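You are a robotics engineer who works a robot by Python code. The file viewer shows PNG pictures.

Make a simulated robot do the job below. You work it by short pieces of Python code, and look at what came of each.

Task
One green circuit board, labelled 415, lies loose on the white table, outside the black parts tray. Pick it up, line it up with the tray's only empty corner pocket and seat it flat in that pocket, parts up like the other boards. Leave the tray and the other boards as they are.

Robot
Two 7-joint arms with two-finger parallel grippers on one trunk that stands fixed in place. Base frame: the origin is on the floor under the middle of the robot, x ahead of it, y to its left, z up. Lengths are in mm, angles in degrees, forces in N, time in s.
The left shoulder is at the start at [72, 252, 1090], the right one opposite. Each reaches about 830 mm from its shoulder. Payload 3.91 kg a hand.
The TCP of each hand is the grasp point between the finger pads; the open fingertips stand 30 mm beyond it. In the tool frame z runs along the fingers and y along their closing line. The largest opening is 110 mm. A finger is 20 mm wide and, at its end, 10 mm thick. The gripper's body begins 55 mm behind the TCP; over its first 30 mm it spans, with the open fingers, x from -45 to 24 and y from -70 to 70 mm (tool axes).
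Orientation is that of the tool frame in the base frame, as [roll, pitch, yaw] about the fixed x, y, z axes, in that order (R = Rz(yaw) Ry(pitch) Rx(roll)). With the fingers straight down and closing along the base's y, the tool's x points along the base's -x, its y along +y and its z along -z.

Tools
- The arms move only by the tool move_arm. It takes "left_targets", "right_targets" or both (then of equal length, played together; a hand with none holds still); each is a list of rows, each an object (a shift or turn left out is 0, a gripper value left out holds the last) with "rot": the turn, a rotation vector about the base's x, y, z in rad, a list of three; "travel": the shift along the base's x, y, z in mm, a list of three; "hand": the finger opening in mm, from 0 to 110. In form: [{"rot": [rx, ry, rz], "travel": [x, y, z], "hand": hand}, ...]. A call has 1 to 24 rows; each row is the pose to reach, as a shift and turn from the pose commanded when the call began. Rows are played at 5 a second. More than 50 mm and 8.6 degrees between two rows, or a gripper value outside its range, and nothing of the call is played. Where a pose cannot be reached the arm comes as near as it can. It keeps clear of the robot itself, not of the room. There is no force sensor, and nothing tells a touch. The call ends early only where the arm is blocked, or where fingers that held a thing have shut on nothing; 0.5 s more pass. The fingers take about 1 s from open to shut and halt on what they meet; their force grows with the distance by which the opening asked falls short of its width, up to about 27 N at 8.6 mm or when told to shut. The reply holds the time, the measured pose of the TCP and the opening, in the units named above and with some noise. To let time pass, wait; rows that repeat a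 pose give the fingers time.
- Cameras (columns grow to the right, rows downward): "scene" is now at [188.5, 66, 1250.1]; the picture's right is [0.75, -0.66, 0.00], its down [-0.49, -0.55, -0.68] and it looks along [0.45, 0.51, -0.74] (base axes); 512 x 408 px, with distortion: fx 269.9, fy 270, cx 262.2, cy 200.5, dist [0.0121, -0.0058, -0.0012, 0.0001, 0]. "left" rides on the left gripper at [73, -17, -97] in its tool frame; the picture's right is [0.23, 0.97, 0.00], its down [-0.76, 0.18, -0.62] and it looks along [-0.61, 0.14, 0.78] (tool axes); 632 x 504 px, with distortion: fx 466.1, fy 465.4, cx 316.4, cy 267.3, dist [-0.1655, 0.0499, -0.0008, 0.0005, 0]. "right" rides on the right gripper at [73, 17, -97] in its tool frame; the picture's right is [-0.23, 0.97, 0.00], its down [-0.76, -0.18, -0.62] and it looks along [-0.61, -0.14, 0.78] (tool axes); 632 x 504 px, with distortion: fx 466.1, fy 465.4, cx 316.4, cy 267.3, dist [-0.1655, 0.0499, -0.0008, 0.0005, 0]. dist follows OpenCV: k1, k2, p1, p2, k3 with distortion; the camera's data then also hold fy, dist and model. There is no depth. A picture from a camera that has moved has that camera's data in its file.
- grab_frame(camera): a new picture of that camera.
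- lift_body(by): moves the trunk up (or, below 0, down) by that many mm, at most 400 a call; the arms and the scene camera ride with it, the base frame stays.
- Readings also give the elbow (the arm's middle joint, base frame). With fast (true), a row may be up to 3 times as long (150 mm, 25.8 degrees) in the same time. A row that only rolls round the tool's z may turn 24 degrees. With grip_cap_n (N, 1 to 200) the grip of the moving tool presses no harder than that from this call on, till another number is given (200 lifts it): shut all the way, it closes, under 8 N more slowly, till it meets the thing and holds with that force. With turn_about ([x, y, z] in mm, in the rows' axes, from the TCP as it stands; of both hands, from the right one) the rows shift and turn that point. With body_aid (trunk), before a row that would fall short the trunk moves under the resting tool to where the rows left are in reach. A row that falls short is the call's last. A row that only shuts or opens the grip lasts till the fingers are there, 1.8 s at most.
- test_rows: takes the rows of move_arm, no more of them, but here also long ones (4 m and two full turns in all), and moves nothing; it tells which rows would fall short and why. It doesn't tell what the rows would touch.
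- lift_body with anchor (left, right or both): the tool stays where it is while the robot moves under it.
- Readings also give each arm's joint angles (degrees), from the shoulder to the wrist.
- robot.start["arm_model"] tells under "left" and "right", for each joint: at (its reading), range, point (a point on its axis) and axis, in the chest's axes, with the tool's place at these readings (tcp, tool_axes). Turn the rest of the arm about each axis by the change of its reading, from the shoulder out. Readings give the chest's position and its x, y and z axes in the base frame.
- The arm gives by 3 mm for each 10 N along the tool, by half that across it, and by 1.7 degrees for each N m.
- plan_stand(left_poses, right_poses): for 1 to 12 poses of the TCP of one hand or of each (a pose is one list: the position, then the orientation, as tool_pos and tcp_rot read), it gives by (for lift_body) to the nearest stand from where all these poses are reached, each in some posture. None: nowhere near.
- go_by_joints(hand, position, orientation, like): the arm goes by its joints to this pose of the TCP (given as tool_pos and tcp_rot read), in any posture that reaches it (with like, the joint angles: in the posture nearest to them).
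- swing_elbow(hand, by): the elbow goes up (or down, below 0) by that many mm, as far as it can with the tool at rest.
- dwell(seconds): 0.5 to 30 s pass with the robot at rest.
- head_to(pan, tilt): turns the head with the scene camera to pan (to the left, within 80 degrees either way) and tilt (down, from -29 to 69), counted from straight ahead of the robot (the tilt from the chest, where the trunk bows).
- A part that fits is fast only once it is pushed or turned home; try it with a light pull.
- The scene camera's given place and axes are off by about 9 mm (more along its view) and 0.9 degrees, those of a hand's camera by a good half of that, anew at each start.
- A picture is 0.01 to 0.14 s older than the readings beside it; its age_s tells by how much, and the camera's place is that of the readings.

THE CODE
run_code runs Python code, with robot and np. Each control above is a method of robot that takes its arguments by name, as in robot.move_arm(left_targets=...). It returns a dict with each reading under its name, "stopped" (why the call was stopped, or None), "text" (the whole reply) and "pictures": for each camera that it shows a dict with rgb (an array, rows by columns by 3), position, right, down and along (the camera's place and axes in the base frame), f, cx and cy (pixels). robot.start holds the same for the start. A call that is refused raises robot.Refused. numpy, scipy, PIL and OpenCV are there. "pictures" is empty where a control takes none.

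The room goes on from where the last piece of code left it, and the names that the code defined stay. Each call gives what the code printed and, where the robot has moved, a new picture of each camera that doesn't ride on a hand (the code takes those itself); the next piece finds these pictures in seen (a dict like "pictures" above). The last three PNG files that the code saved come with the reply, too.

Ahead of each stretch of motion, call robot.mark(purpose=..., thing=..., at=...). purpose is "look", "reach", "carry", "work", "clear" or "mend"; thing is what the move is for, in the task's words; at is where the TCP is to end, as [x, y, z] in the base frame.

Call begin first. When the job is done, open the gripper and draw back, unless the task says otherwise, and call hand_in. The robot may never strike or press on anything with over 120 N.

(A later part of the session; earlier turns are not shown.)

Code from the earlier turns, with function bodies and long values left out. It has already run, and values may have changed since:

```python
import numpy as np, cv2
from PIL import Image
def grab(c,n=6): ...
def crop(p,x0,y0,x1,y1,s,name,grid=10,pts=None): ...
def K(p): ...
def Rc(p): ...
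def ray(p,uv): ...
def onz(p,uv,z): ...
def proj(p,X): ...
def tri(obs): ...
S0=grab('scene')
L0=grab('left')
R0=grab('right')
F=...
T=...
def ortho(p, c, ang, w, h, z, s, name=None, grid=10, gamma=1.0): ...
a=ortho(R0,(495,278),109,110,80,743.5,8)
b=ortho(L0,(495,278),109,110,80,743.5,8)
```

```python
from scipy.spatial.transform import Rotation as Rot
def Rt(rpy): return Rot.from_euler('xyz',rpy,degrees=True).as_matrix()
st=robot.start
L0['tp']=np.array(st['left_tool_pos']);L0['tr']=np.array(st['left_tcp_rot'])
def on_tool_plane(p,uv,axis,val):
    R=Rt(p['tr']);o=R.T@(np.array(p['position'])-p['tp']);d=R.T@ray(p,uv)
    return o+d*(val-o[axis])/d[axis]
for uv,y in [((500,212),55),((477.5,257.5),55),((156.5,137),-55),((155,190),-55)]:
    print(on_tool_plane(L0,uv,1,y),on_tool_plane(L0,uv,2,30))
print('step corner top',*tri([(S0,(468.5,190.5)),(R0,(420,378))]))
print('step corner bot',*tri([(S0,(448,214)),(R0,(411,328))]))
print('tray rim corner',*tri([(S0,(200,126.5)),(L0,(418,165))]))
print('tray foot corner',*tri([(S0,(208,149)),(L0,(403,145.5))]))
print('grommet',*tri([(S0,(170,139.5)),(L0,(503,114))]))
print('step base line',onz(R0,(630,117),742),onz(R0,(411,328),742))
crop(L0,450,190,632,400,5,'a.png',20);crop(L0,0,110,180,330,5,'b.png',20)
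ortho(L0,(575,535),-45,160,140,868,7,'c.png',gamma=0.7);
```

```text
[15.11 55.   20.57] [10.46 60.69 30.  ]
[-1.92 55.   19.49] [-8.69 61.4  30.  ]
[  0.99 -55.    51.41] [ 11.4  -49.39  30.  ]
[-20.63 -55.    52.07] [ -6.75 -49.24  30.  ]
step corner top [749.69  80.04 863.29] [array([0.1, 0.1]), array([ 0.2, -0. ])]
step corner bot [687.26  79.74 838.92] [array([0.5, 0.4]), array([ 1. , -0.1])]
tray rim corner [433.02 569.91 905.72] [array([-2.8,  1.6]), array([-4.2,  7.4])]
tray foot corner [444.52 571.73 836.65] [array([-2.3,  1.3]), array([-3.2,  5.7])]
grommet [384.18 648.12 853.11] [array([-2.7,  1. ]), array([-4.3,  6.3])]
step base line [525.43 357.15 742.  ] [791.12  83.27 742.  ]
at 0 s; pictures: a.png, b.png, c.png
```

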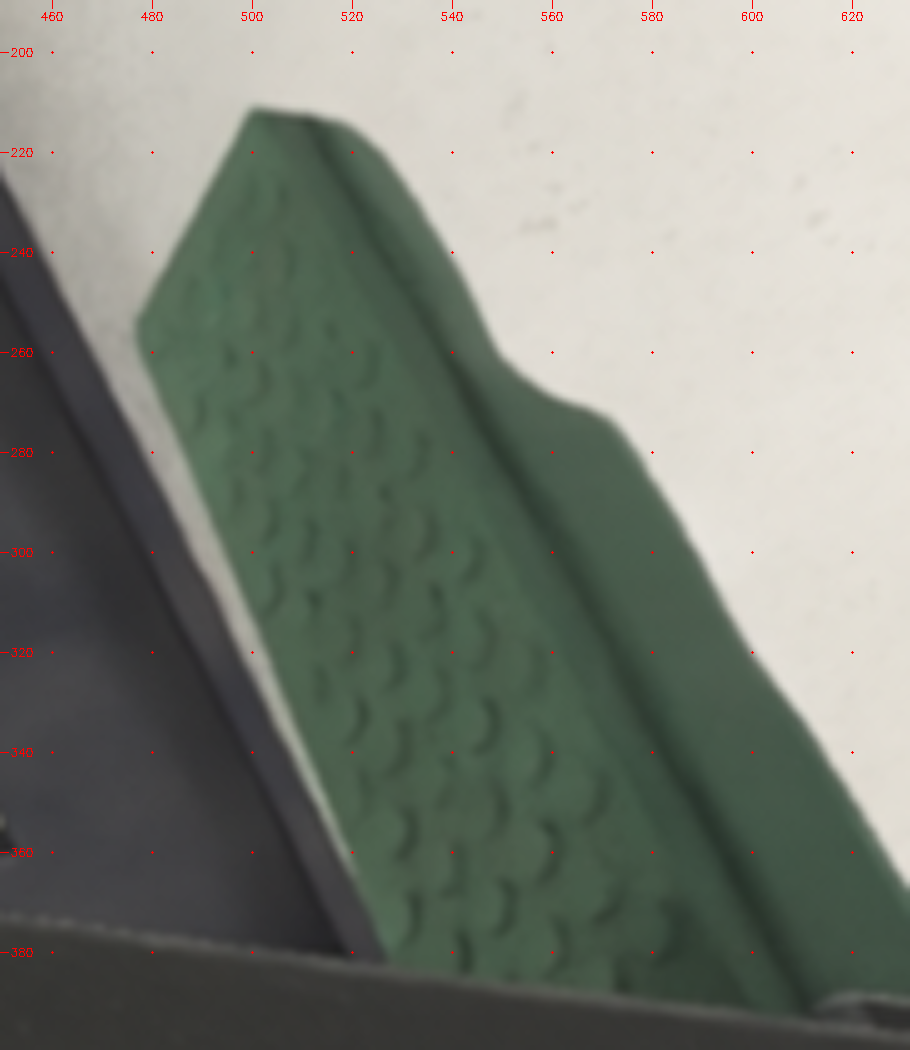

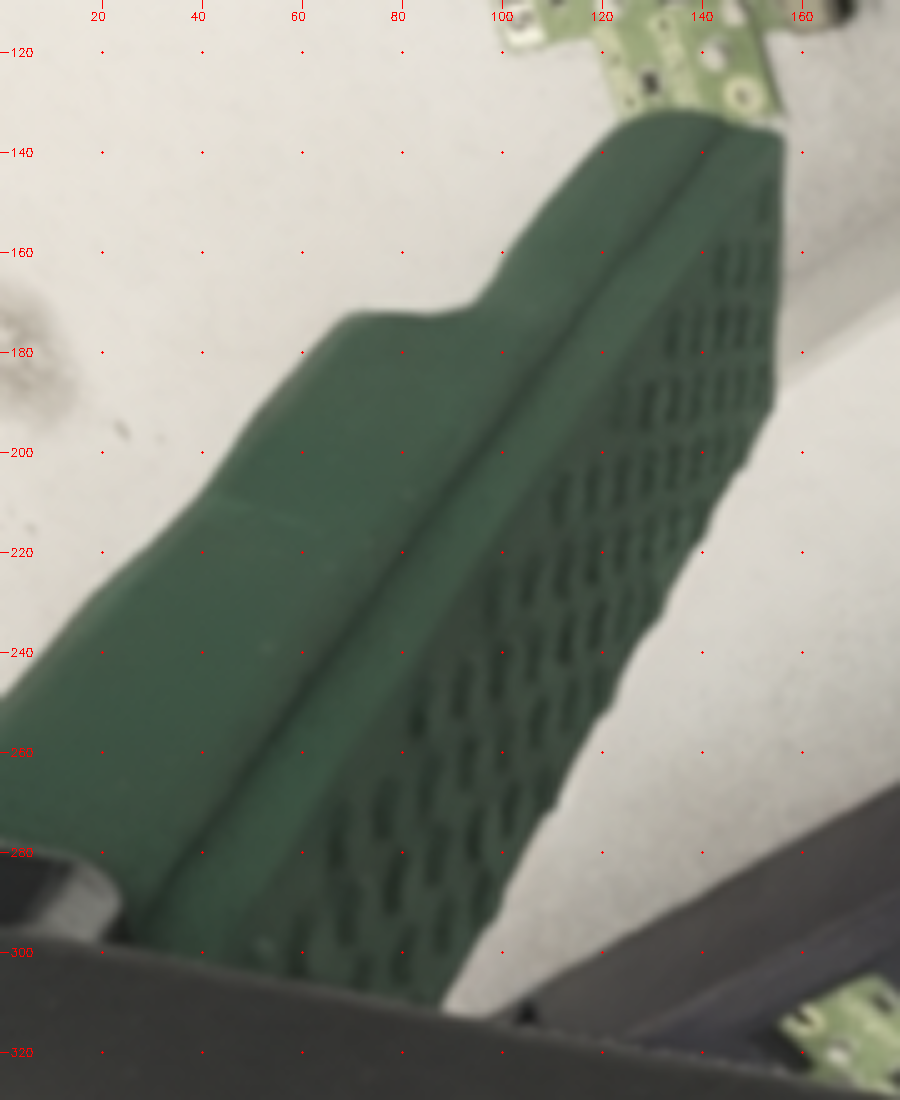

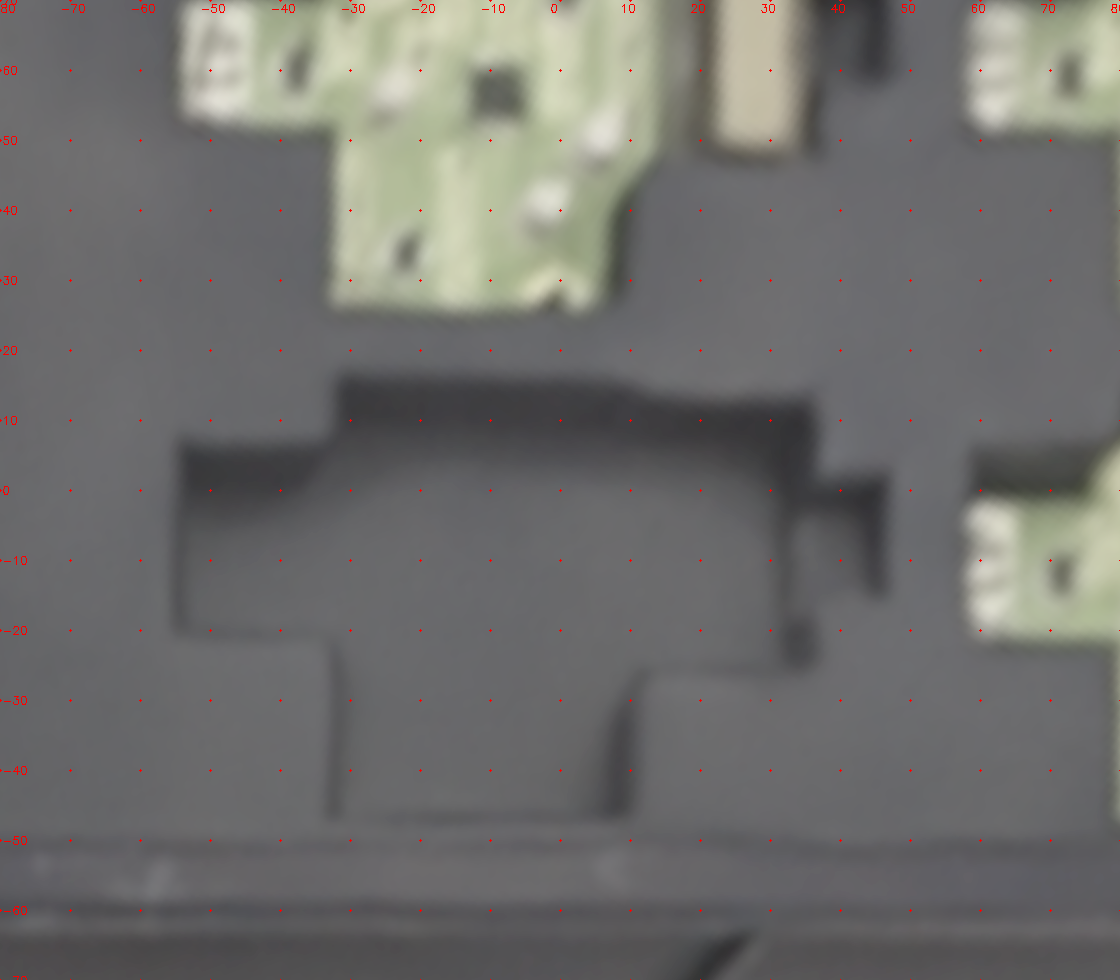

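```python
R0['tp']=np.array(st['right_tool_pos']);R0['tr']=np.array(st['right_tcp_rot'])
crop(R0,380,100,632,400,4,'a.png',20);crop(R0,90,210,190,300,8,'b.png',10)
crop(L0,140,0,460,200,4,'c.png',20)
for uv in [(507,151),(506,208),(141,225),(166.5,272)]: print(on_tool_plane(R0,uv,2,30))
A=onz(R0,(630,117),742);B=onz(R0,(411,328),742);n=np.cross(B-A,[0,0,1]);n/=np.linalg.norm(n)
for p,uv in [(R0,(420,378)),(R0,(540,274)),(S0,(468.5,190.5)),(S0,(300,181))]:
    d=ray(p,uv);o=p['position'];print(o+d*((A-o)@n)/(d@n))
```

```text
[ 2.91 60.42 30.  ]
[-17.57  60.19  30.  ]
[  3.4 -58.3  30. ]
[-17.34 -58.27  30.  ]
[792.75  81.59 830.89]
[650.48 228.24 827.25]
[792.99  81.34 833.52]
[541.63 340.45 835.04]
at 0 s; pictures: a.png, b.png, c.png
```

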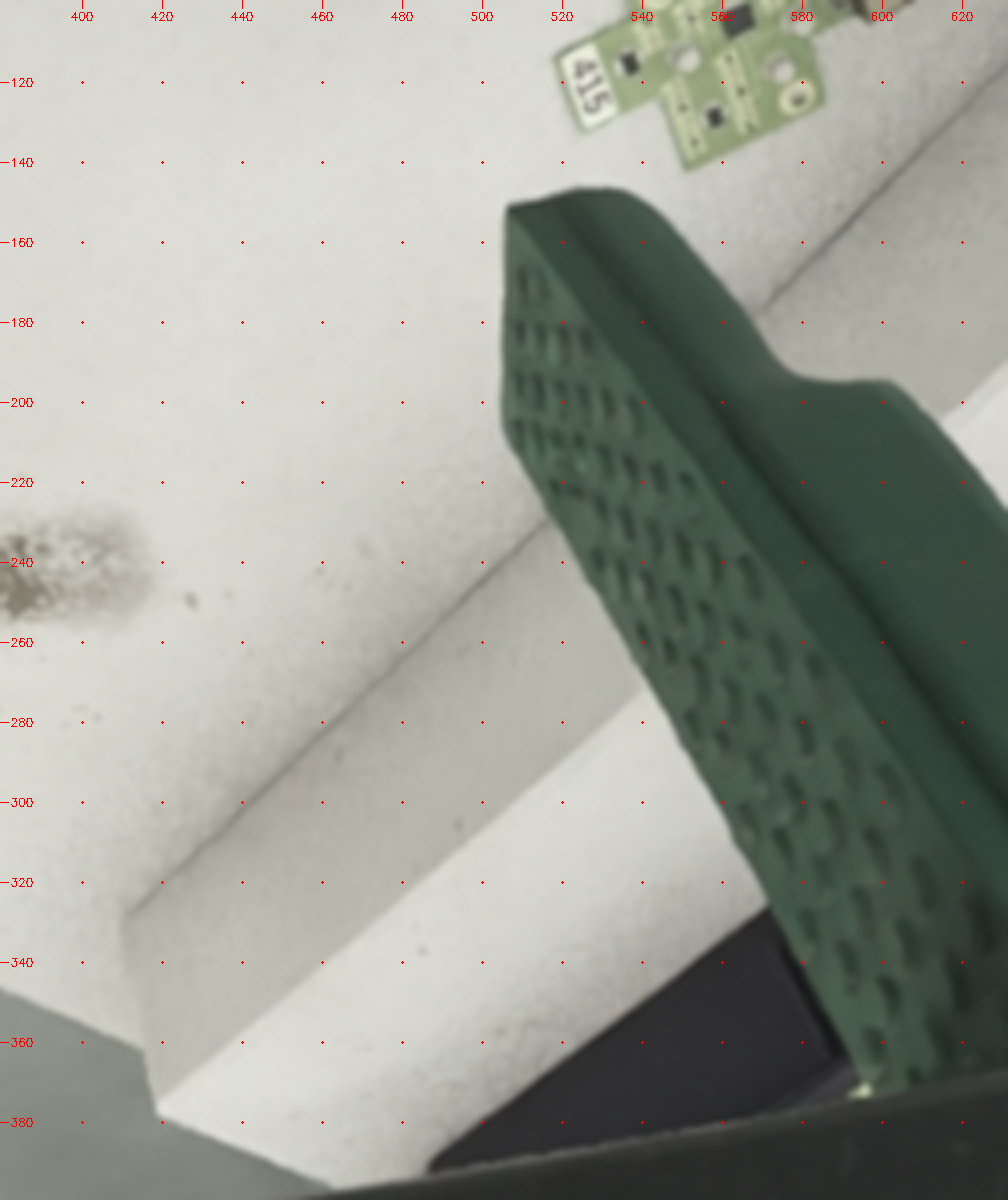

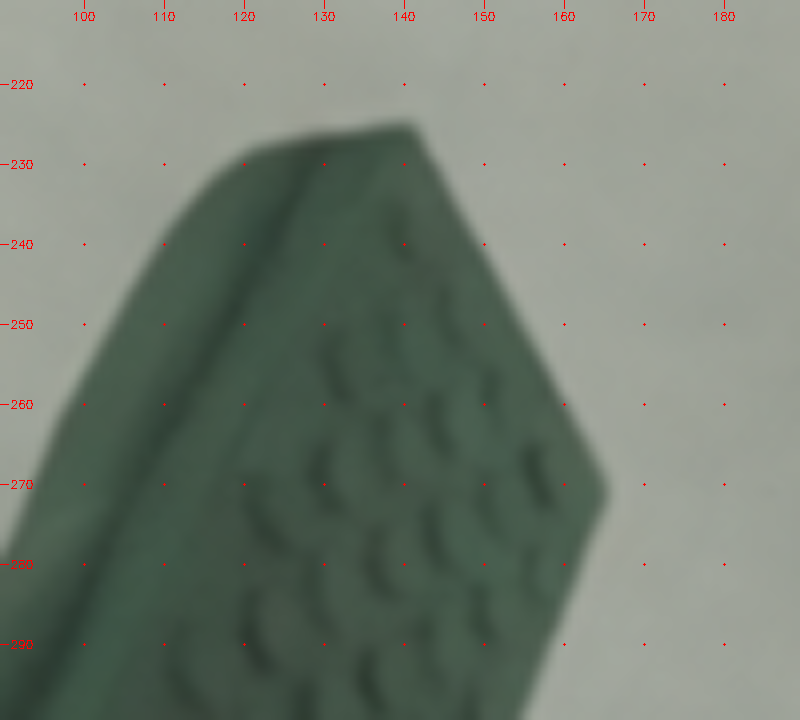

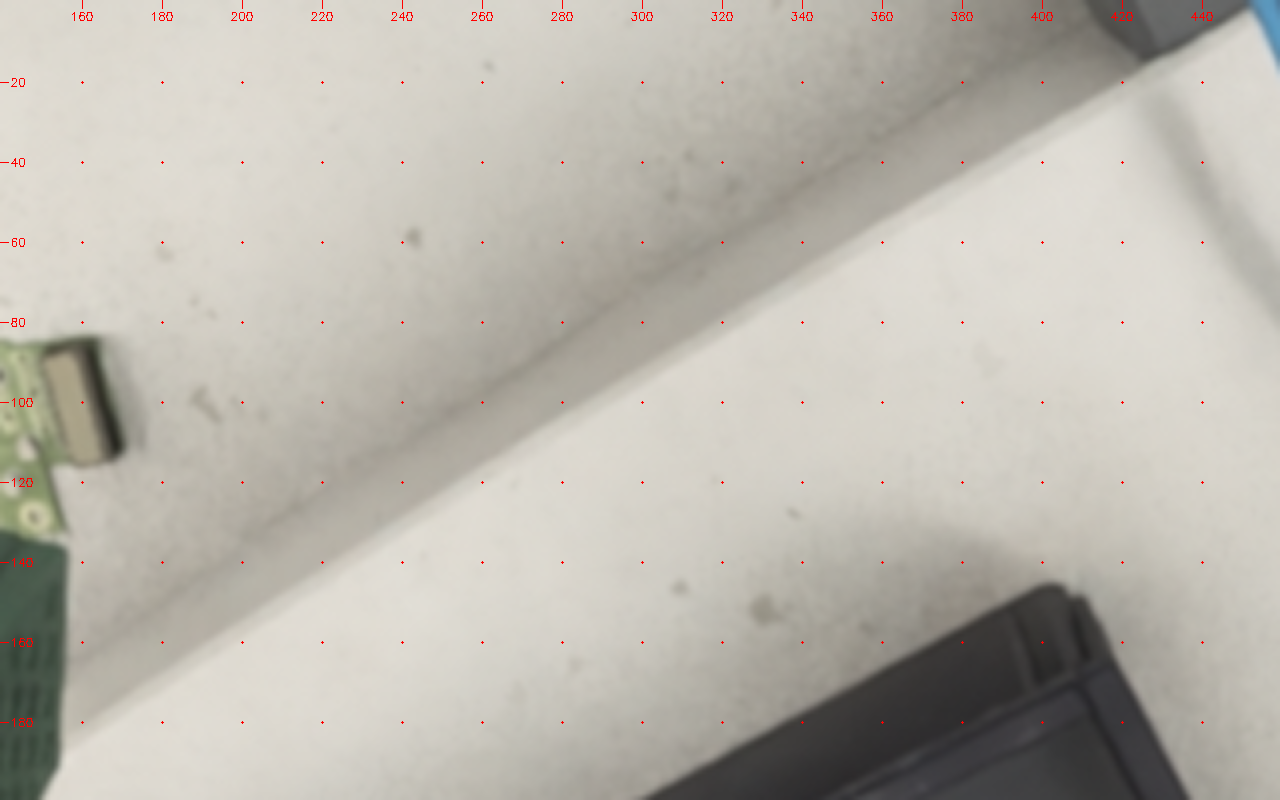

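```python
for i in range(4):
    p=robot.grab_frame(camera='left')['pictures']['left'];print(p['position'],p['right']*100,p['along']*100,p['age_s'])
def Rdown(phi):  # tool x at azimuth phi, z down
    a=np.radians(phi);x=np.array([np.cos(a),np.sin(a),0]);z=np.array([0,0,-1.]);return np.array([x,np.cross(z,x),z]).T
P0=np.array(st['left_tool_pos'])
def row(P,yaw,h,Pfrom=P0): return {'rot':[0,0,float(np.radians(yaw))],'travel':[float(v) for v in np.array(P)-Pfrom],'hand':h}
r=robot.test_rows(left_targets=[row([480,309,900],19,40),row([480,309,779],19,25),row([480,309,960],19,25),row([540,410,985],-58,25),row([590,505,960],-135,25),row([590,505,895],-135,25)])
print(r['text'])
e=lambda R:list(Rot.from_matrix(R).as_euler('xyz',degrees=True))
print(robot.plan_stand(left_poses=[[480,309,779]+e(Rdown(199)),[590,505,895]+e(Rdown(45))])['text'])
```

```text
[ 272.8  445.4 1268.6] [-22.73  97.39   0.11] [ 60.74  14.26 -78.15] 0.046
[ 272.8  445.4 1268.6] [-22.73  97.39   0.11] [ 60.74  14.26 -78.15] 0.046
[ 272.8  445.4 1268.6] [-22.73  97.39   0.11] [ 60.74  14.26 -78.15] 0.046
[ 272.8  445.4 1268.6] [-22.73  97.39   0.11] [ 60.74  14.26 -78.15] 0.046
every row is in reach
by: 0.0
at 0 s; pictures: scene
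```

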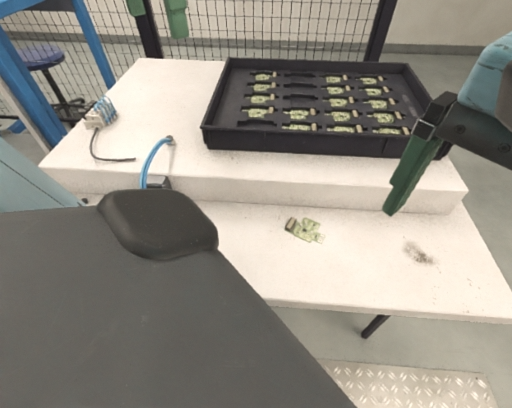

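```python
cur={'P':P0.copy(),'R':Rt(st['left_tcp_rot']),'h':110.}
cur['R']=Rdown(180)
def ease(n):
    t=np.arange(1,n+1)/n; return t*t*(3-2*t)
def play(Ps,Rs,hs,**kw):
    rows=[{'travel':[float(v) for v in P-cur['P']],'rot':[float(v) for v in Rot.from_matrix(R@cur['R'].T).as_rotvec()],'hand':float(h)} for P,R,h in zip(Ps,Rs,hs)]
    r=robot.move_arm(left_targets=rows,**kw)
    cur.update(P=np.array(Ps[-1],float),R=Rs[-1],h=hs[-1]); cur['r']=r
    print(r['text']); return r
def go(P,R=None,h=None,n=6,**kw):
    P=np.array(P,float);R=cur['R'] if R is None else R;h=cur['h'] if h is None else h
    rv=Rot.from_matrix(R@cur['R'].T).as_rotvec();s=ease(n)
    return play([cur['P']+(P-cur['P'])*t for t in s],[Rot.from_rotvec(rv*t).as_matrix()@cur['R'] for t in s],[cur['h']+(h-cur['h'])*t for t in s],**kw)
def snap(name=None,c='left'):
    p=grab(c,4);r=cur['r']
    if c!='scene':
        p['tp']=np.array(r[c+'_tool_pos']);p['tr']=np.array(r[c+'_tcp_rot']);p['gap']=r[c+'_finger_gap']
        p['cP']=cur['P'].copy();p['cR']=cur['R'].copy()
    if name: Image.fromarray(cv2.resize(p['rgb'],None,fx=2,fy=2,interpolation=cv2.INTER_CUBIC)).save(name)
    return p
robot.mark(purpose='reach',thing='green circuit board 415',at=[478,308,780])
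go([470,318,915],Rdown(199),40,n=11)
L1=snap('a.png');R1=snap('b.png','right')
print(L1['position'],L1['along'])
```

```text
t: 2.7
left_tool_pos: [468.9, 319.0, 914.1]
left_tcp_rot: [179.7, 0.1, -161.2]
left_finger_gap: 41.9
left_joint angles: [-11.1, 134.5, 27.3, 113.3, 113.7, -58.6, 61.7]
left_elbow: [256.4, 478.6, 1254.6]
right_tool_pos: [361.9, 43.6, 1110.5]
right_tcp_rot: [-179.9, 0.0, -180.0]
right_finger_gap: 110.0
right_joint angles: [133.7, 2.2, -66.1, 98.2, -72.2, 111.4, -77.8]
right_elbow: [391.7, -238.6, 1180.1]
left joints allow a turn about the tool's z of: [240.0, -120.0]
trunk travel left (down, up): [-355.0, 160.0]
chest position: [55.2, -1.1, 1100.7]
chest axes: [[0.8622, -0.0001, -0.5066], [0.0, 1.0, -0.0001], [0.5066, 0.0, 0.8622]]
head pan, tilt: [48.7, 47.5]
[ 405.1  277.8 1012.3] [ 0.53  0.34 -0.78]
at 3 s; pictures: scene, a.png, b.png
```

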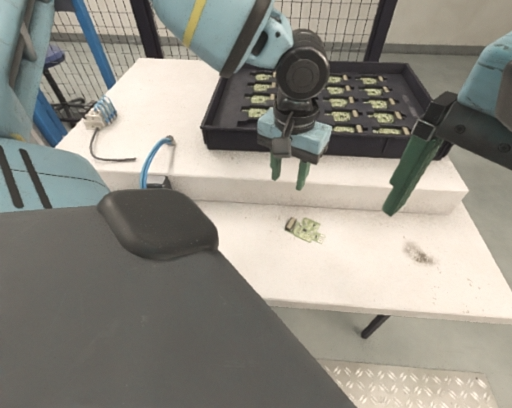

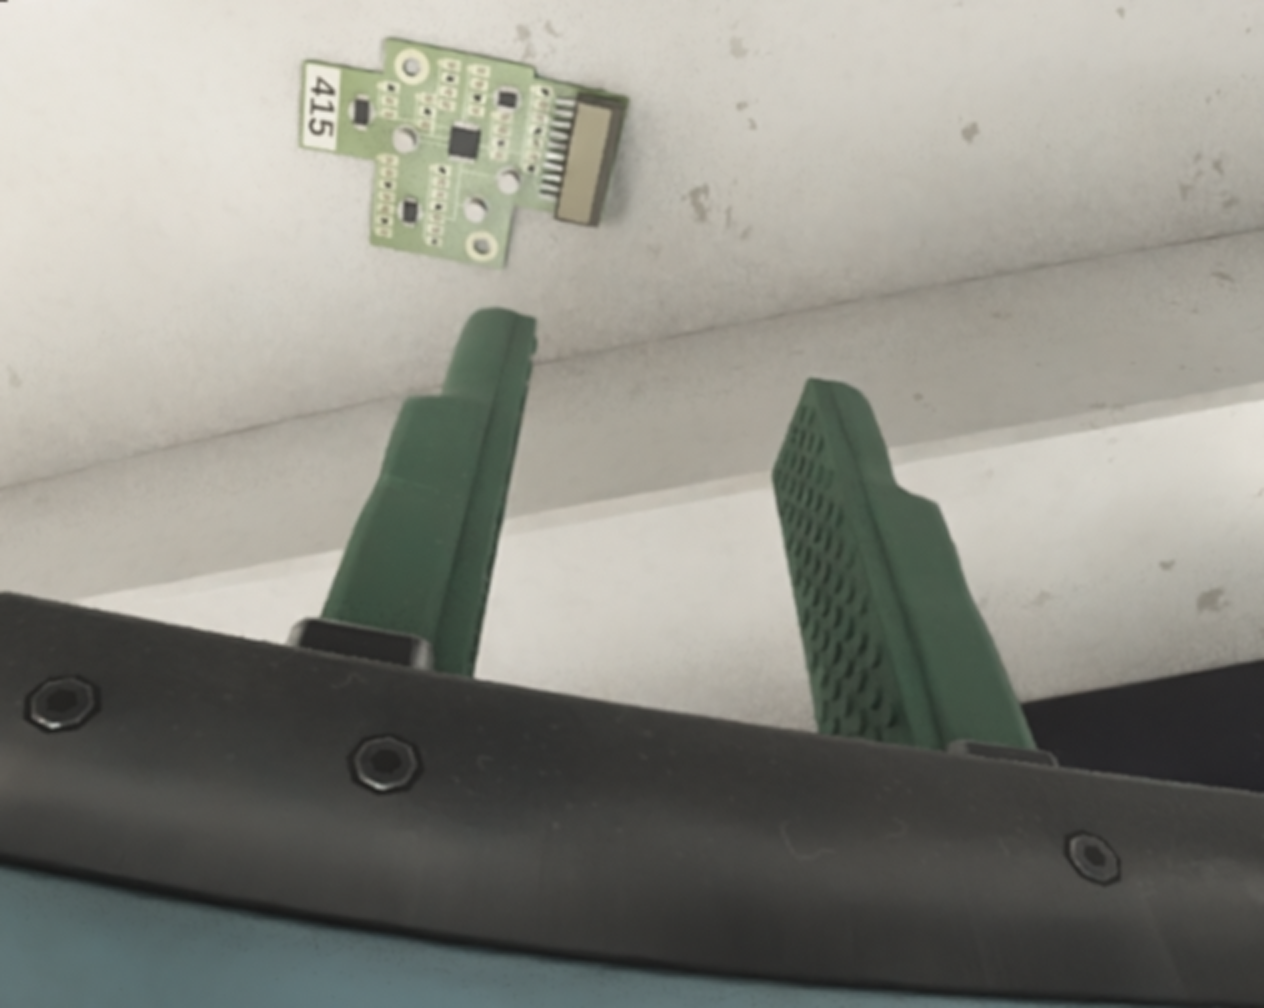

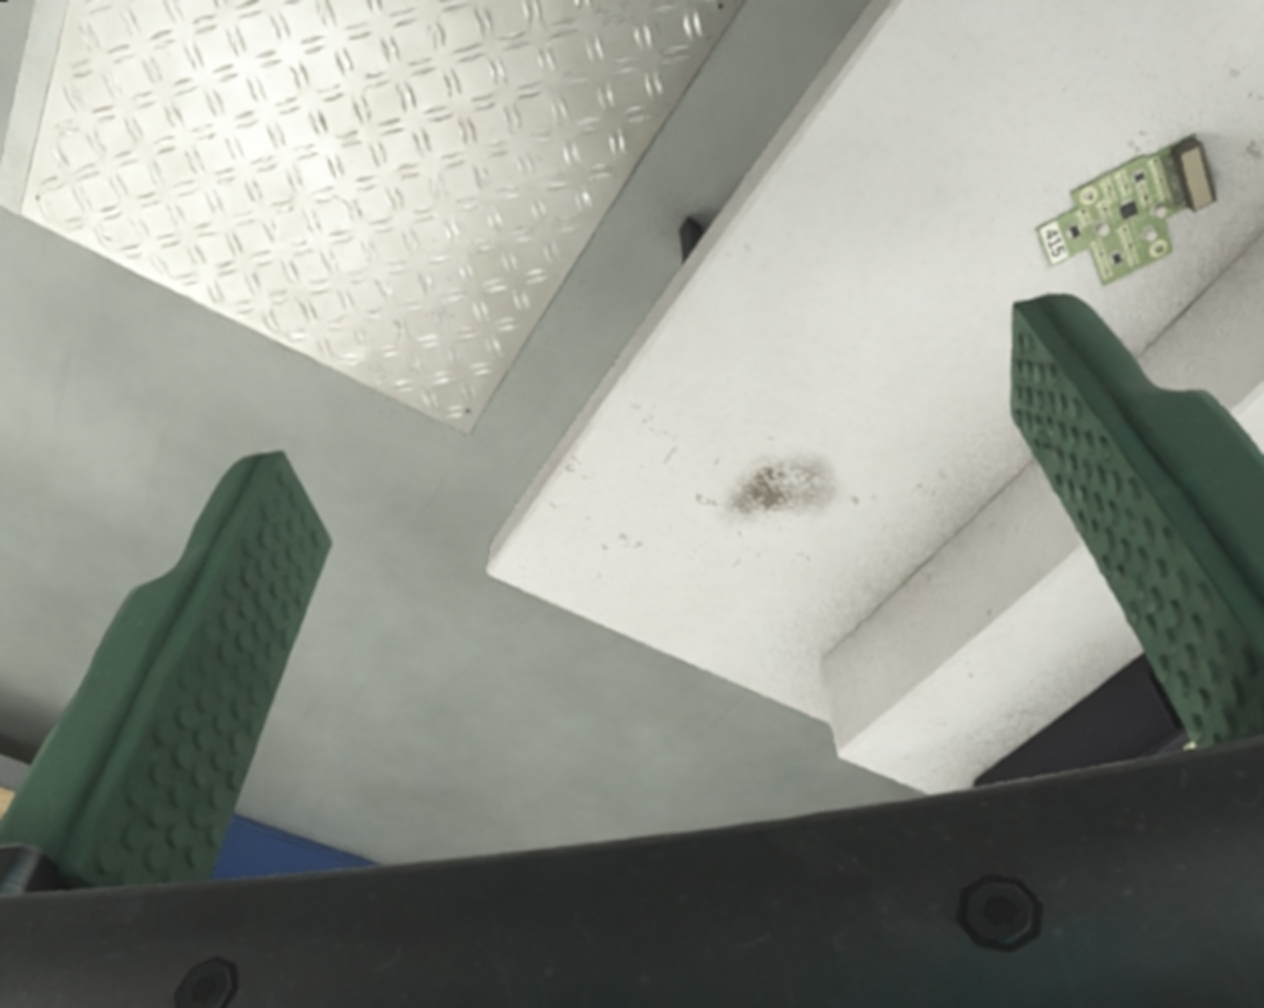

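```python
S1=grab('scene')
crop(L1,140,10,325,145,7,'a.png');crop(L1,220,140,450,260,6,'b.png');crop(S1,240,80,350,250,7,'c.png')
for p in (L0,L1):
    R=Rt(p['tr']);print(R.T@(p['position']-p['tp']),(R.T@Rc(p)).T.round(4).tolist())
```

```text
[ 73.2  -16.07 -97.17] [[0.2273, 0.9739, -0.0028], [-0.7613, 0.1758, -0.6242], [-0.6074, 0.144, 0.7812]]
[ 73.5  -17.93 -98.42] [[0.2296, 0.9733, 0.0003], [-0.7609, 0.1797, -0.6233], [-0.6068, 0.143, 0.7819]]
at 3 s; pictures: a.png, b.png, c.png
```

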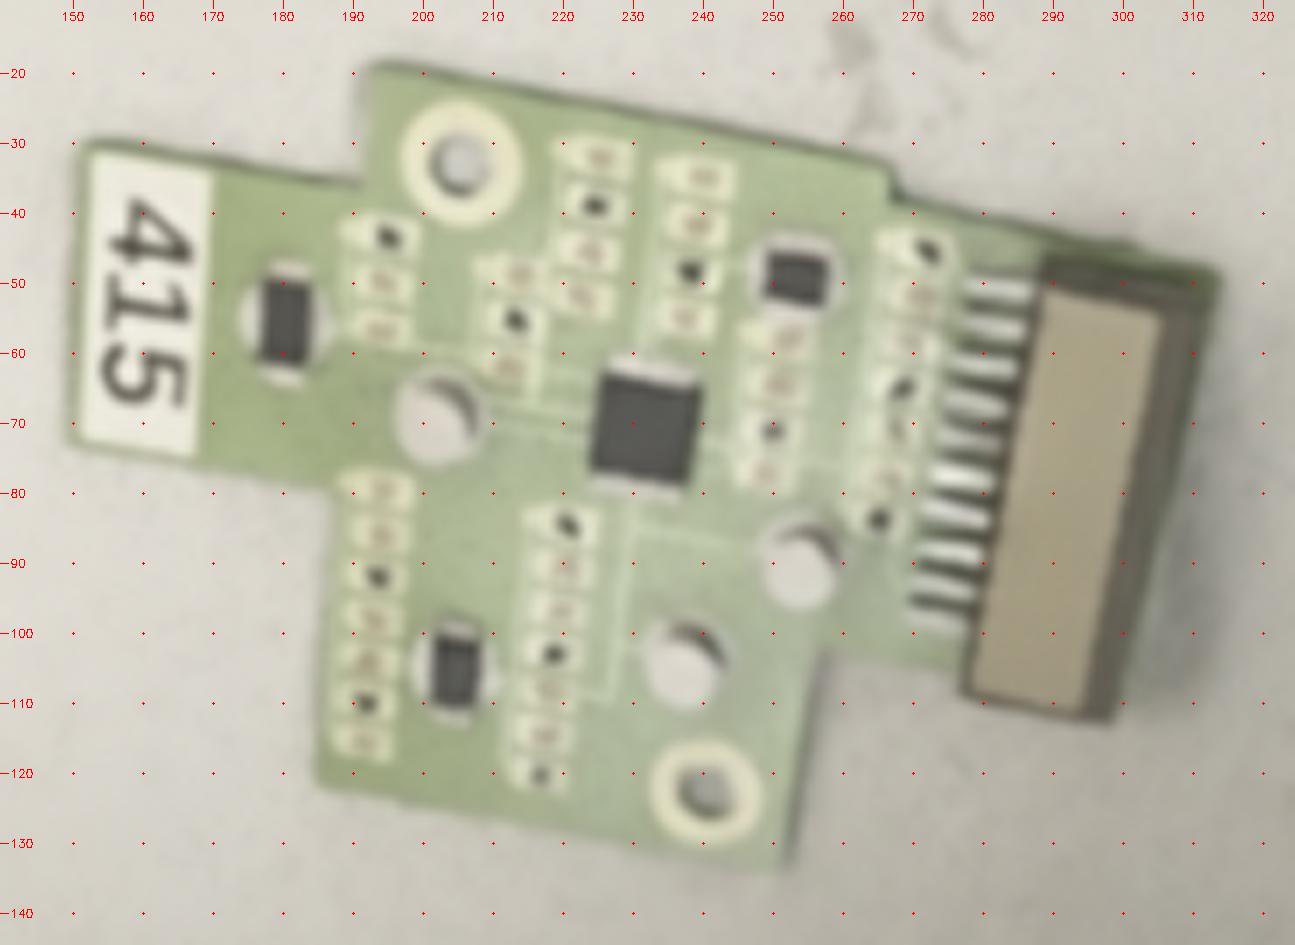

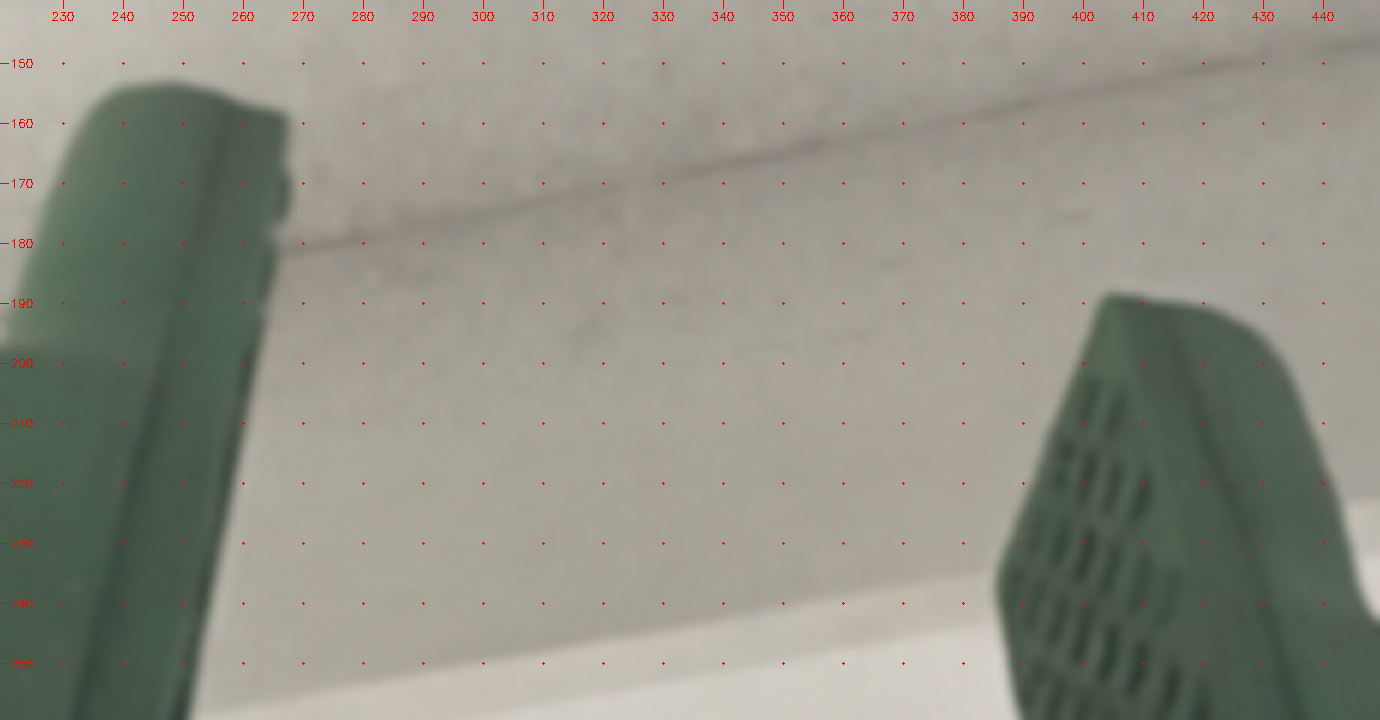

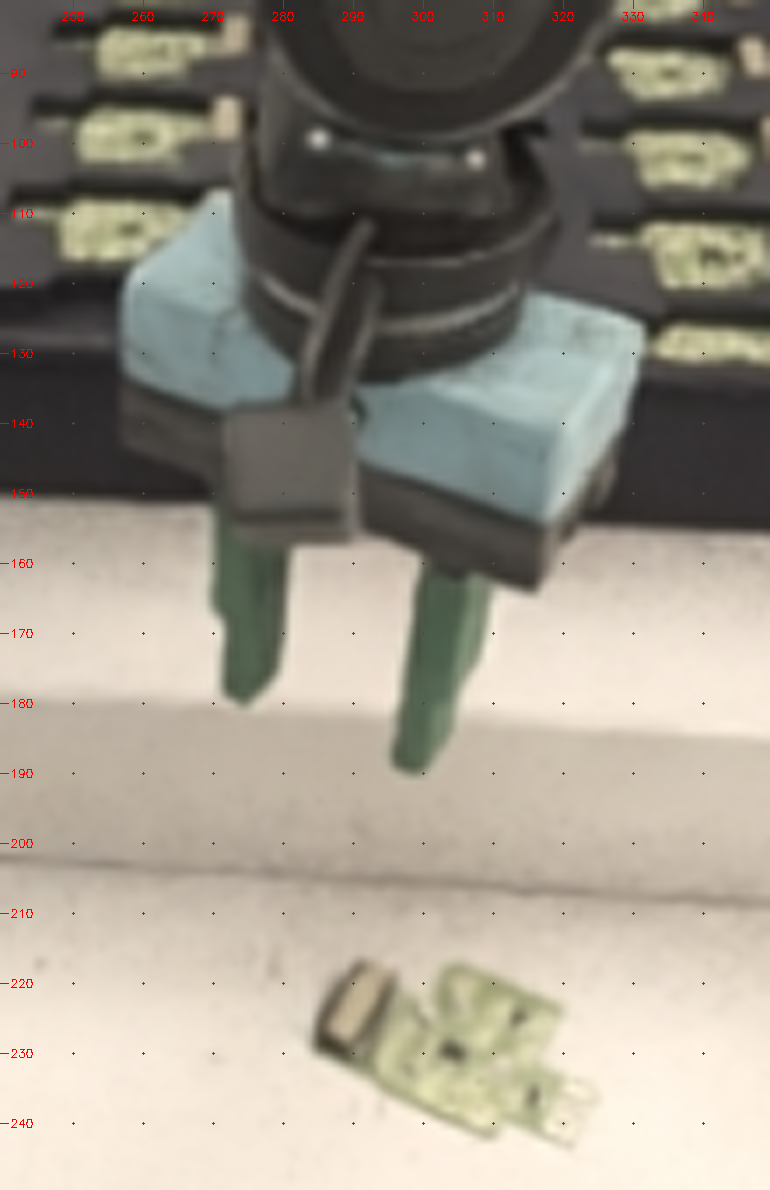

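```python
from scipy.optimize import least_squares
def orth(M):
    u,_,v=np.linalg.svd(M);return u@v
Mp=np.array([73,-17,-97.]);MR=orth(np.array([[0.2285,0.9735,0],[-0.7611,0.1785,-0.6235],[-0.607,0.1425,0.7818]]).T)
L0.update(cP=np.array([345.6,461.6,1171.3]),cR=Rdown(180),gap=110.)
def toolprior(p):
    Rcam=orth(Rc(p))@MR.T;Pcam=p['position']-Rcam@Mp
    return (Pcam+p['tp']+p['cP'])/3, orth(Rcam+Rt(p['tr'])+p['cR'])
views={'S0':S0,'R0':R0,'L0':L0,'L1':L1}
obs=[]
for k,(s,l,r) in F.items():
    w=1.0 if k.startswith('c_') else 0.4
    if s: obs.append((k,'S0',s,w))
    obs+= [(k,'L0',l,w),(k,'R0',r,w)]
for k,(s,l) in T.items(): obs+=[(k,'S0',s,0.5),(k,'L0',l,0.5)]
for k,uv in {'chip':(231.9,71),'chipL':(180.3,55.5),'chipW':(204.7,105.5),'chipC':(253.3,49.3),'hole1':(205.4,32.9),'hole2':(240.3,122.6),'conn':(291.8,81.9),'c_lab1':(150.5,29.4),'c_lab2':(148.7,73.3),'c_main':(192.3,18.4)}.items(): obs.append((k,'L1',uv,1.0 if k.startswith('c_') else 0.4))
obs+=[('sp1','L0',(243,58.8),0.5),('sp1','L1',(484.5,65.3),0.7),('sp2','L0',(330.8,151.8),0.6),('sp2','L1',(605.3,299.5),1),('sp3','L0',(309.5,146.5),0.5),('sp3','L1',(583,282),0.7),
 ('grom','S0',(170,139.5),1),('grom','L0',(503,114),1.5),('stain','S0',(422,258),1.5),('stain','R0',(381,246),2)]
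# finger features: (name, sign, gap, uv)
fobs=[('a',1,110,(500,210.8)),('a',-1,110,(156.8,136)),('b',1,110,(476.7,255.5)),('b',-1,110,(154.8,190.5)),('a',1,41.9,(403.4,188.2)),('a',-1,41.9,(267.9,158)),('b',1,41.9,(385.5,237))]
def BA(verbose=True,extra=None):
    names=sorted({o[0] for o in obs});Ls=[v for v in views if v[0]=='L'];fn=sorted({f[0] for f in fobs})
    X0=[tri([(views[o[1]],o[2]) for o in obs if o[0]==n])[0] for n in names]
    pri={v:toolprior(views[v]) for v in Ls}
    def mk(p,pos,R):
        q=dict(p);q.update(position=pos,right=R[:,0],down=R[:,1],along=R[:,2]);return q
    rv=lambda d:Rot.from_rotvec(np.radians(d)).as_matrix()
    def unpack(x):
        cams={};mp=Mp+MR@x[0:3];mR=MR@rv(x[3:6])
        for v,p in views.items():
            if v[0]!='L':
                i=6 if v[0]=='S' else 12;R=orth(Rc(p));cams[v]=mk(p,p['position']+R@x[i:i+3],R@rv(x[i+3:i+6]))
        for j,v in enumerate(Ls):
            d=x[18+6*j:24+6*j];P=pri[v][0]+d[:3];R=rv(d[3:])@pri[v][1]
            cams[v]=mk(views[v],P+R@mp,R@mR);cams[v].update(P=P,R=R)
        cams['tool']=mk(L0,mp,mR)
        i=18+6*len(Ls);ff=dict(zip(fn,x[i:i+3*len(fn)].reshape(-1,3)));i+=3*len(fn)
        return cams,ff,dict(zip(names,x[i:].reshape(-1,3)))
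    byv={v:[o for o in obs if o[1]==v] for v in views}
    def res(x):
        cams,ff,X=unpack(x)
        r=[x[:18]/np.array([4,4,7,.5,.5,.5,7,7,12,.9,.9,.9,4,4,7,.5,.5,.5])]
        r.append(x[18:18+6*len(Ls)]/np.tile([.6,.6,.6,.12,.12,.12],len(Ls)))
        for v,oo in byv.items():
            if oo: r.append(((proj(cams[v],[X[o[0]] for o in oo])-np.array([o[2] for o in oo]))/np.array([o[3] for o in oo])[:,None]).ravel())
        for n,s,g,uv in fobs:
            f=ff[n];r.append((proj(cams['tool'],[f[0],s*(g/2+f[1]),f[2]])[0]-uv)/0.7)
        r.append([(ff['a'][0]+ff['b'][0])/0.7,(ff['a'][2]-29.7)/0.7,(ff['b'][2]-29.7)/0.7,ff['a'][1]/1,ff['b'][1]/1])
        RR=Rt(R0['tr'])
        for n,s,uv in [('a',1,(506,150.5)),('b',1,(505,208)),('a',-1,(141.3,224.7)),('b',-1,(165.7,271))]:
            f=ff[n];r.append((proj(cams['R0'],R0['position']+RR@(np.array([f[0],s*(55+f[1]),f[2]])-[73,17,-97]))[0]-uv)/3)
        if extra: r.append(extra(X))
        return np.concatenate(r)
    x0=np.concatenate([np.zeros(18+6*len(Ls)),np.tile([0,0,30.],len(fn)),np.ravel(X0)])
    s=least_squares(res,x0,loss='soft_l1',f_scale=2)
    cams,ff,X=unpack(s.x);sd=np.sqrt(np.diag(np.linalg.inv(s.jac.T@s.jac)))
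    if verbose:
        print('cost',s.cost,len(s.fun),len(s.x));print(s.x[:18+6*len(Ls)].reshape(-1,6));print('sd mount',sd[:6],ff)
        sdx=sd[-3*len(names):].reshape(-1,3)
        for n,d in zip(names,sdx): print(n,X[n],d,[(o[1],(proj(cams[o[1]],X[n])[0]-o[2]).round(1).tolist()) for o in obs if o[0]==n])
    return cams,ff,X
cams,ff,X=BA()
```

```text
cost 10.43175252904667 181 102
[[-3.44  1.86 -2.03  0.21 -0.36 -0.29]
 [ 1.02  2.03 -4.53 -0.66 -0.4  -0.5 ]
 [-1.73 -5.01  5.2  -0.34  0.23  0.06]
 [-0.05  0.09 -0.06  0.01  0.01  0.04]
 [-0.09 -0.09 -0.01  0.01  0.01 -0.08]]
sd mount [0.64 0.72 0.94 0.22 0.22 0.11] {'a': array([ 9.4 ,  0.69, 29.92]), 'b': array([-9.4 ,  0.62, 29.4 ])}
c_lab1 [493.91 223.24 751.74] [1.5  1.05 3.09] [('S0', [-0.0, -0.4]), ('L0', [-0.3, 0.5]), ('R0', [-0.3, 0.5]), ('L1', [0.5, -0.4])]
c_lab2 [516.7  231.5  752.81] [1.67 1.06 3.18] [('S0', [-0.3, -0.0]), ('L0', [-0.3, -0.6]), ('R0', [-0.2, 0.5]), ('L1', [0.2, 0.1])]
c_main [477.54 240.81 751.99] [1.4  1.01 3.07] [('S0', [0.2, -0.4]), ('L0', [-0.1, 0.4]), ('R0', [-0.3, 0.1]), ('L1', [0.3, -0.2])]
chip [491.69 271.74 753.41] [1.33 0.96 2.73] [('S0', [0.1, -0.1]), ('L0', [-0.0, -0.1]), ('R0', [-0.0, -0.1]), ('L1', [-0.0, 0.1])]
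chipA [611.19 574.57 865.5 ] [3.61 2.18 4.4 ] [('S0', [-0.1, 0.1]), ('L0', [-0.0, 0.1])]
chipB [688.93 496.19 866.45] [3.77 1.64 3.95] [('S0', [0.1, -0.1]), ('L0', [0.0, -0.0])]
chipC [475.11 276.38 753.63] [1.24 0.95 2.68] [('S0', [0.3, 0.2]), ('L0', [-0.1, 0.1]), ('R0', [0.0, -0.0]), ('L1', [0.1, -0.0])]
chipD [662.2  625.7  865.43] [4.85 3.04 5.17] [('S0', [0.0, -0.0]), ('L0', [0.0, -0.0])]
chipL [498.36 243.29 753.54] [1.36 0.95 2.69] [('S0', [0.1, -0.1]), ('L0', [0.0, -0.0]), ('R0', [-0.0, -0.0]), ('L1', [-0.0, 0.0])]
chipW [517.38 267.04 753.69] [1.48 0.98 2.8 ] [('S0', [-0.2, 0.2]), ('L0', [0.0, 0.1]), ('R0', [0.1, -0.0]), ('L1', [-0.1, 0.0])]
conn [477.37 302.15 761.63] [1.24 0.98 2.66] [('S0', [-0.2, 0.0]), ('L0', [0.2, 0.4]), ('R0', [0.0, 0.3]), ('L1', [0.0, -0.3])]
connA [637.43 552.85 873.23] [3.72 1.98 4.21] [('S0', [-0.2, 0.2]), ('L0', [-0.0, 0.1])]
connC [665.99 423.98 872.97] [2.98 1.28 3.34] [('S0', [-0.1, 0.1]), ('L0', [-0.0, 0.0])]
grom [379.35 645.22 846.02] [2.46 4.07 6.59] [('S0', [-0.6, 0.3]), ('L0', [-0.3, 0.4])]
hole1 [480.51 250.23 753.66] [1.27 0.93 2.66] [('L0', [-0.0, -0.1]), ('R0', [-0.0, 0.1]), ('L1', [0.0, -0.0])]
hole2 [516.06 289.45 753.92] [1.48 1.02 2.83] [('L0', [0.1, -0.1]), ('R0', [0.1, -0.3]), ('L1', [-0.2, 0.2])]
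pock_notch [606.64 495.78 873.05] [2.91 1.45 3.6 ] [('S0', [0.2, -0.2]), ('L0', [0.0, -0.1])]
pocket_far_lab [539.45 570.17 872.29] [2.81 1.97 4.15] [('S0', [0.2, -0.2]), ('L0', [0.0, -0.1])]
sp1 [413.79 388.5  750.6 ] [1.13 1.15 2.01] [('L0', [-0.0, -0.2]), ('L1', [-0.0, 0.2])]
sp2 [462.49 497.17 835.78] [1.09 1.21 1.62] [('L0', [-0.0, 0.0]), ('L1', [0.0, -0.1])]
sp3 [461.75 475.09 835.46] [1.02 1.12 1.49] [('L0', [0.0, -0.2]), ('L1', [-0.1, 0.2])]
stain [638.67  62.15 737.28] [36.49  2.38 45.68] [('S0', [0.2, 0.2]), ('R0', [0.3, -0.0])]
at 3 s; pictures: none, as the robot has not moved
```

```python
ortho(cams['L1'],(491.7,271.7),109,110,80,752.5,10,'a.png',5);
c=cams['L1']
for a,b,z in [((195,18.8),(266,32.3),751),((186,122),(252,134.3),752.5),((288.5,50.8),(278.2,108.6),761.6),((305.6,54.8),(294.2,111.4),761.6)]:
    A=onz(c,a,z);B=onz(c,b,z);print(A,B,np.degrees(np.arctan2(*(B-A)[1::-1])))
for uv in [(270,181),(440,148),(10,243)]: print(onz(c,uv,750.8))
for uv in [(255,265),(385,243),(255,258),(385,235)]: print(onz(c,uv,835.6))
```

```text
[477.44 241.95 751.  ] [464.41 277.91 751.  ] 109.9200734662053
[532.74 261.59 752.5 ] [519.41 298.89 752.5 ] 109.65526581135649
[464.23 292.38 761.6 ] [494.39 303.4  761.6 ] 20.055300719310942
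[461.32 301.02 761.6 ] [491.12 311.77 761.6 ] 19.834790829080518
[542.1  323.45 750.8 ]
[466.54 399.88 750.8 ]
[688.45 179.26 750.8 ]
[543.23 323.84 835.6 ]
[498.71 369.66 835.6 ]
[539.38 321.85 835.6 ]
[495.04 366.88 835.6 ]
at 3 s; pictures: a.png
```

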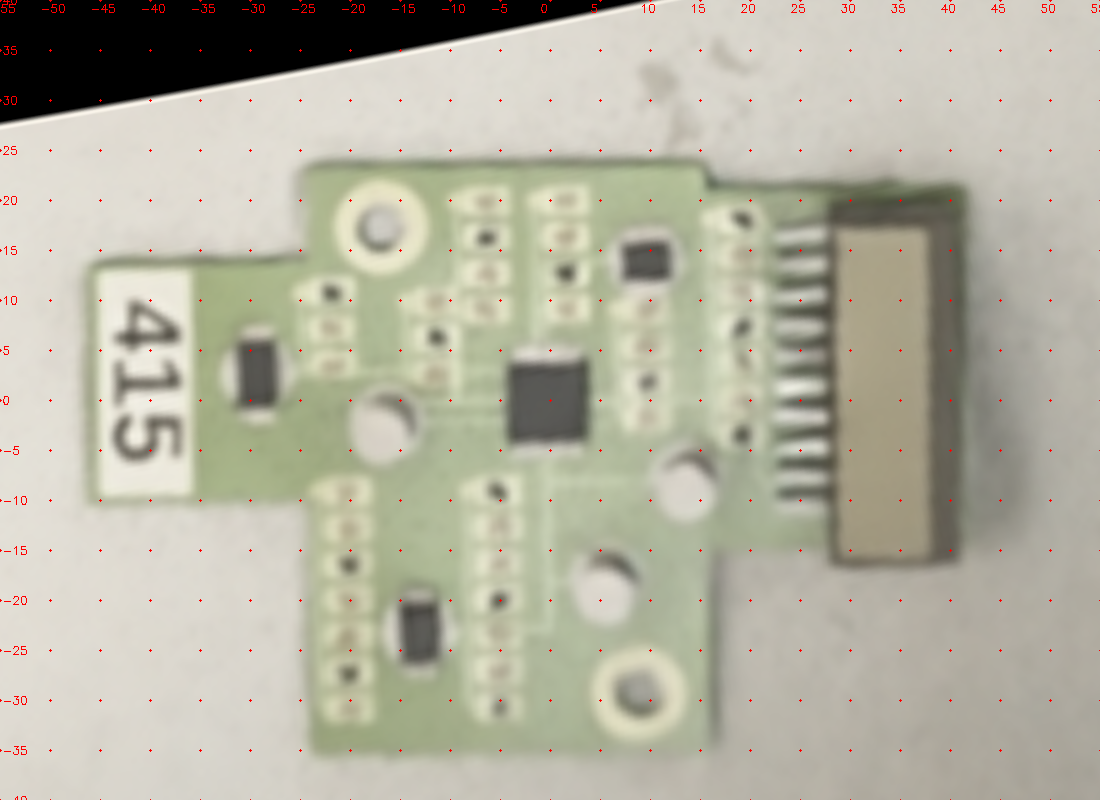

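```python
robot.mark(purpose='reach',thing='green circuit board 415',at=[476,303,787])
go([475.8,302.8,808],Rdown(199.8),22,n=6)
L2=snap('a.png');R2=snap(None,'right')
crop(R2,500,40,632,170,8,'b.png');crop(L2,90,30,400,270,4,'c.png',20)
```

```text
t: 4.3
left_tool_pos: [475.2, 303.8, 807.6]
left_tcp_rot: [179.8, 0.1, -160.2]
left_finger_gap: 22.9
left_joint angles: [-31.0, 135.0, 33.6, 110.1, 99.4, -51.3, 71.5]
left_elbow: [303.5, 475.0, 1185.7]
right_tool_pos: [361.9, 43.3, 1110.6]
right_tcp_rot: [180.0, 0.0, -180.0]
right_finger_gap: 110.0
right_joint angles: [133.8, 2.2, -66.0, 98.1, -72.2, 111.5, -77.8]
right_elbow: [391.7, -238.6, 1180.1]
left joints allow a turn about the tool's z of: [240.0, -100.0]
trunk travel left (down, up): [-355.0, 160.0]
chest position: [55.2, -1.3, 1100.2]
chest axes: [[0.8619, 0.0001, -0.5071], [0.0, 1.0, 0.0001], [0.5071, -0.0001, 0.8619]]
head pan, tilt: [48.7, 47.5]
at 4 s; pictures: scene, a.png, b.png, c.png
```

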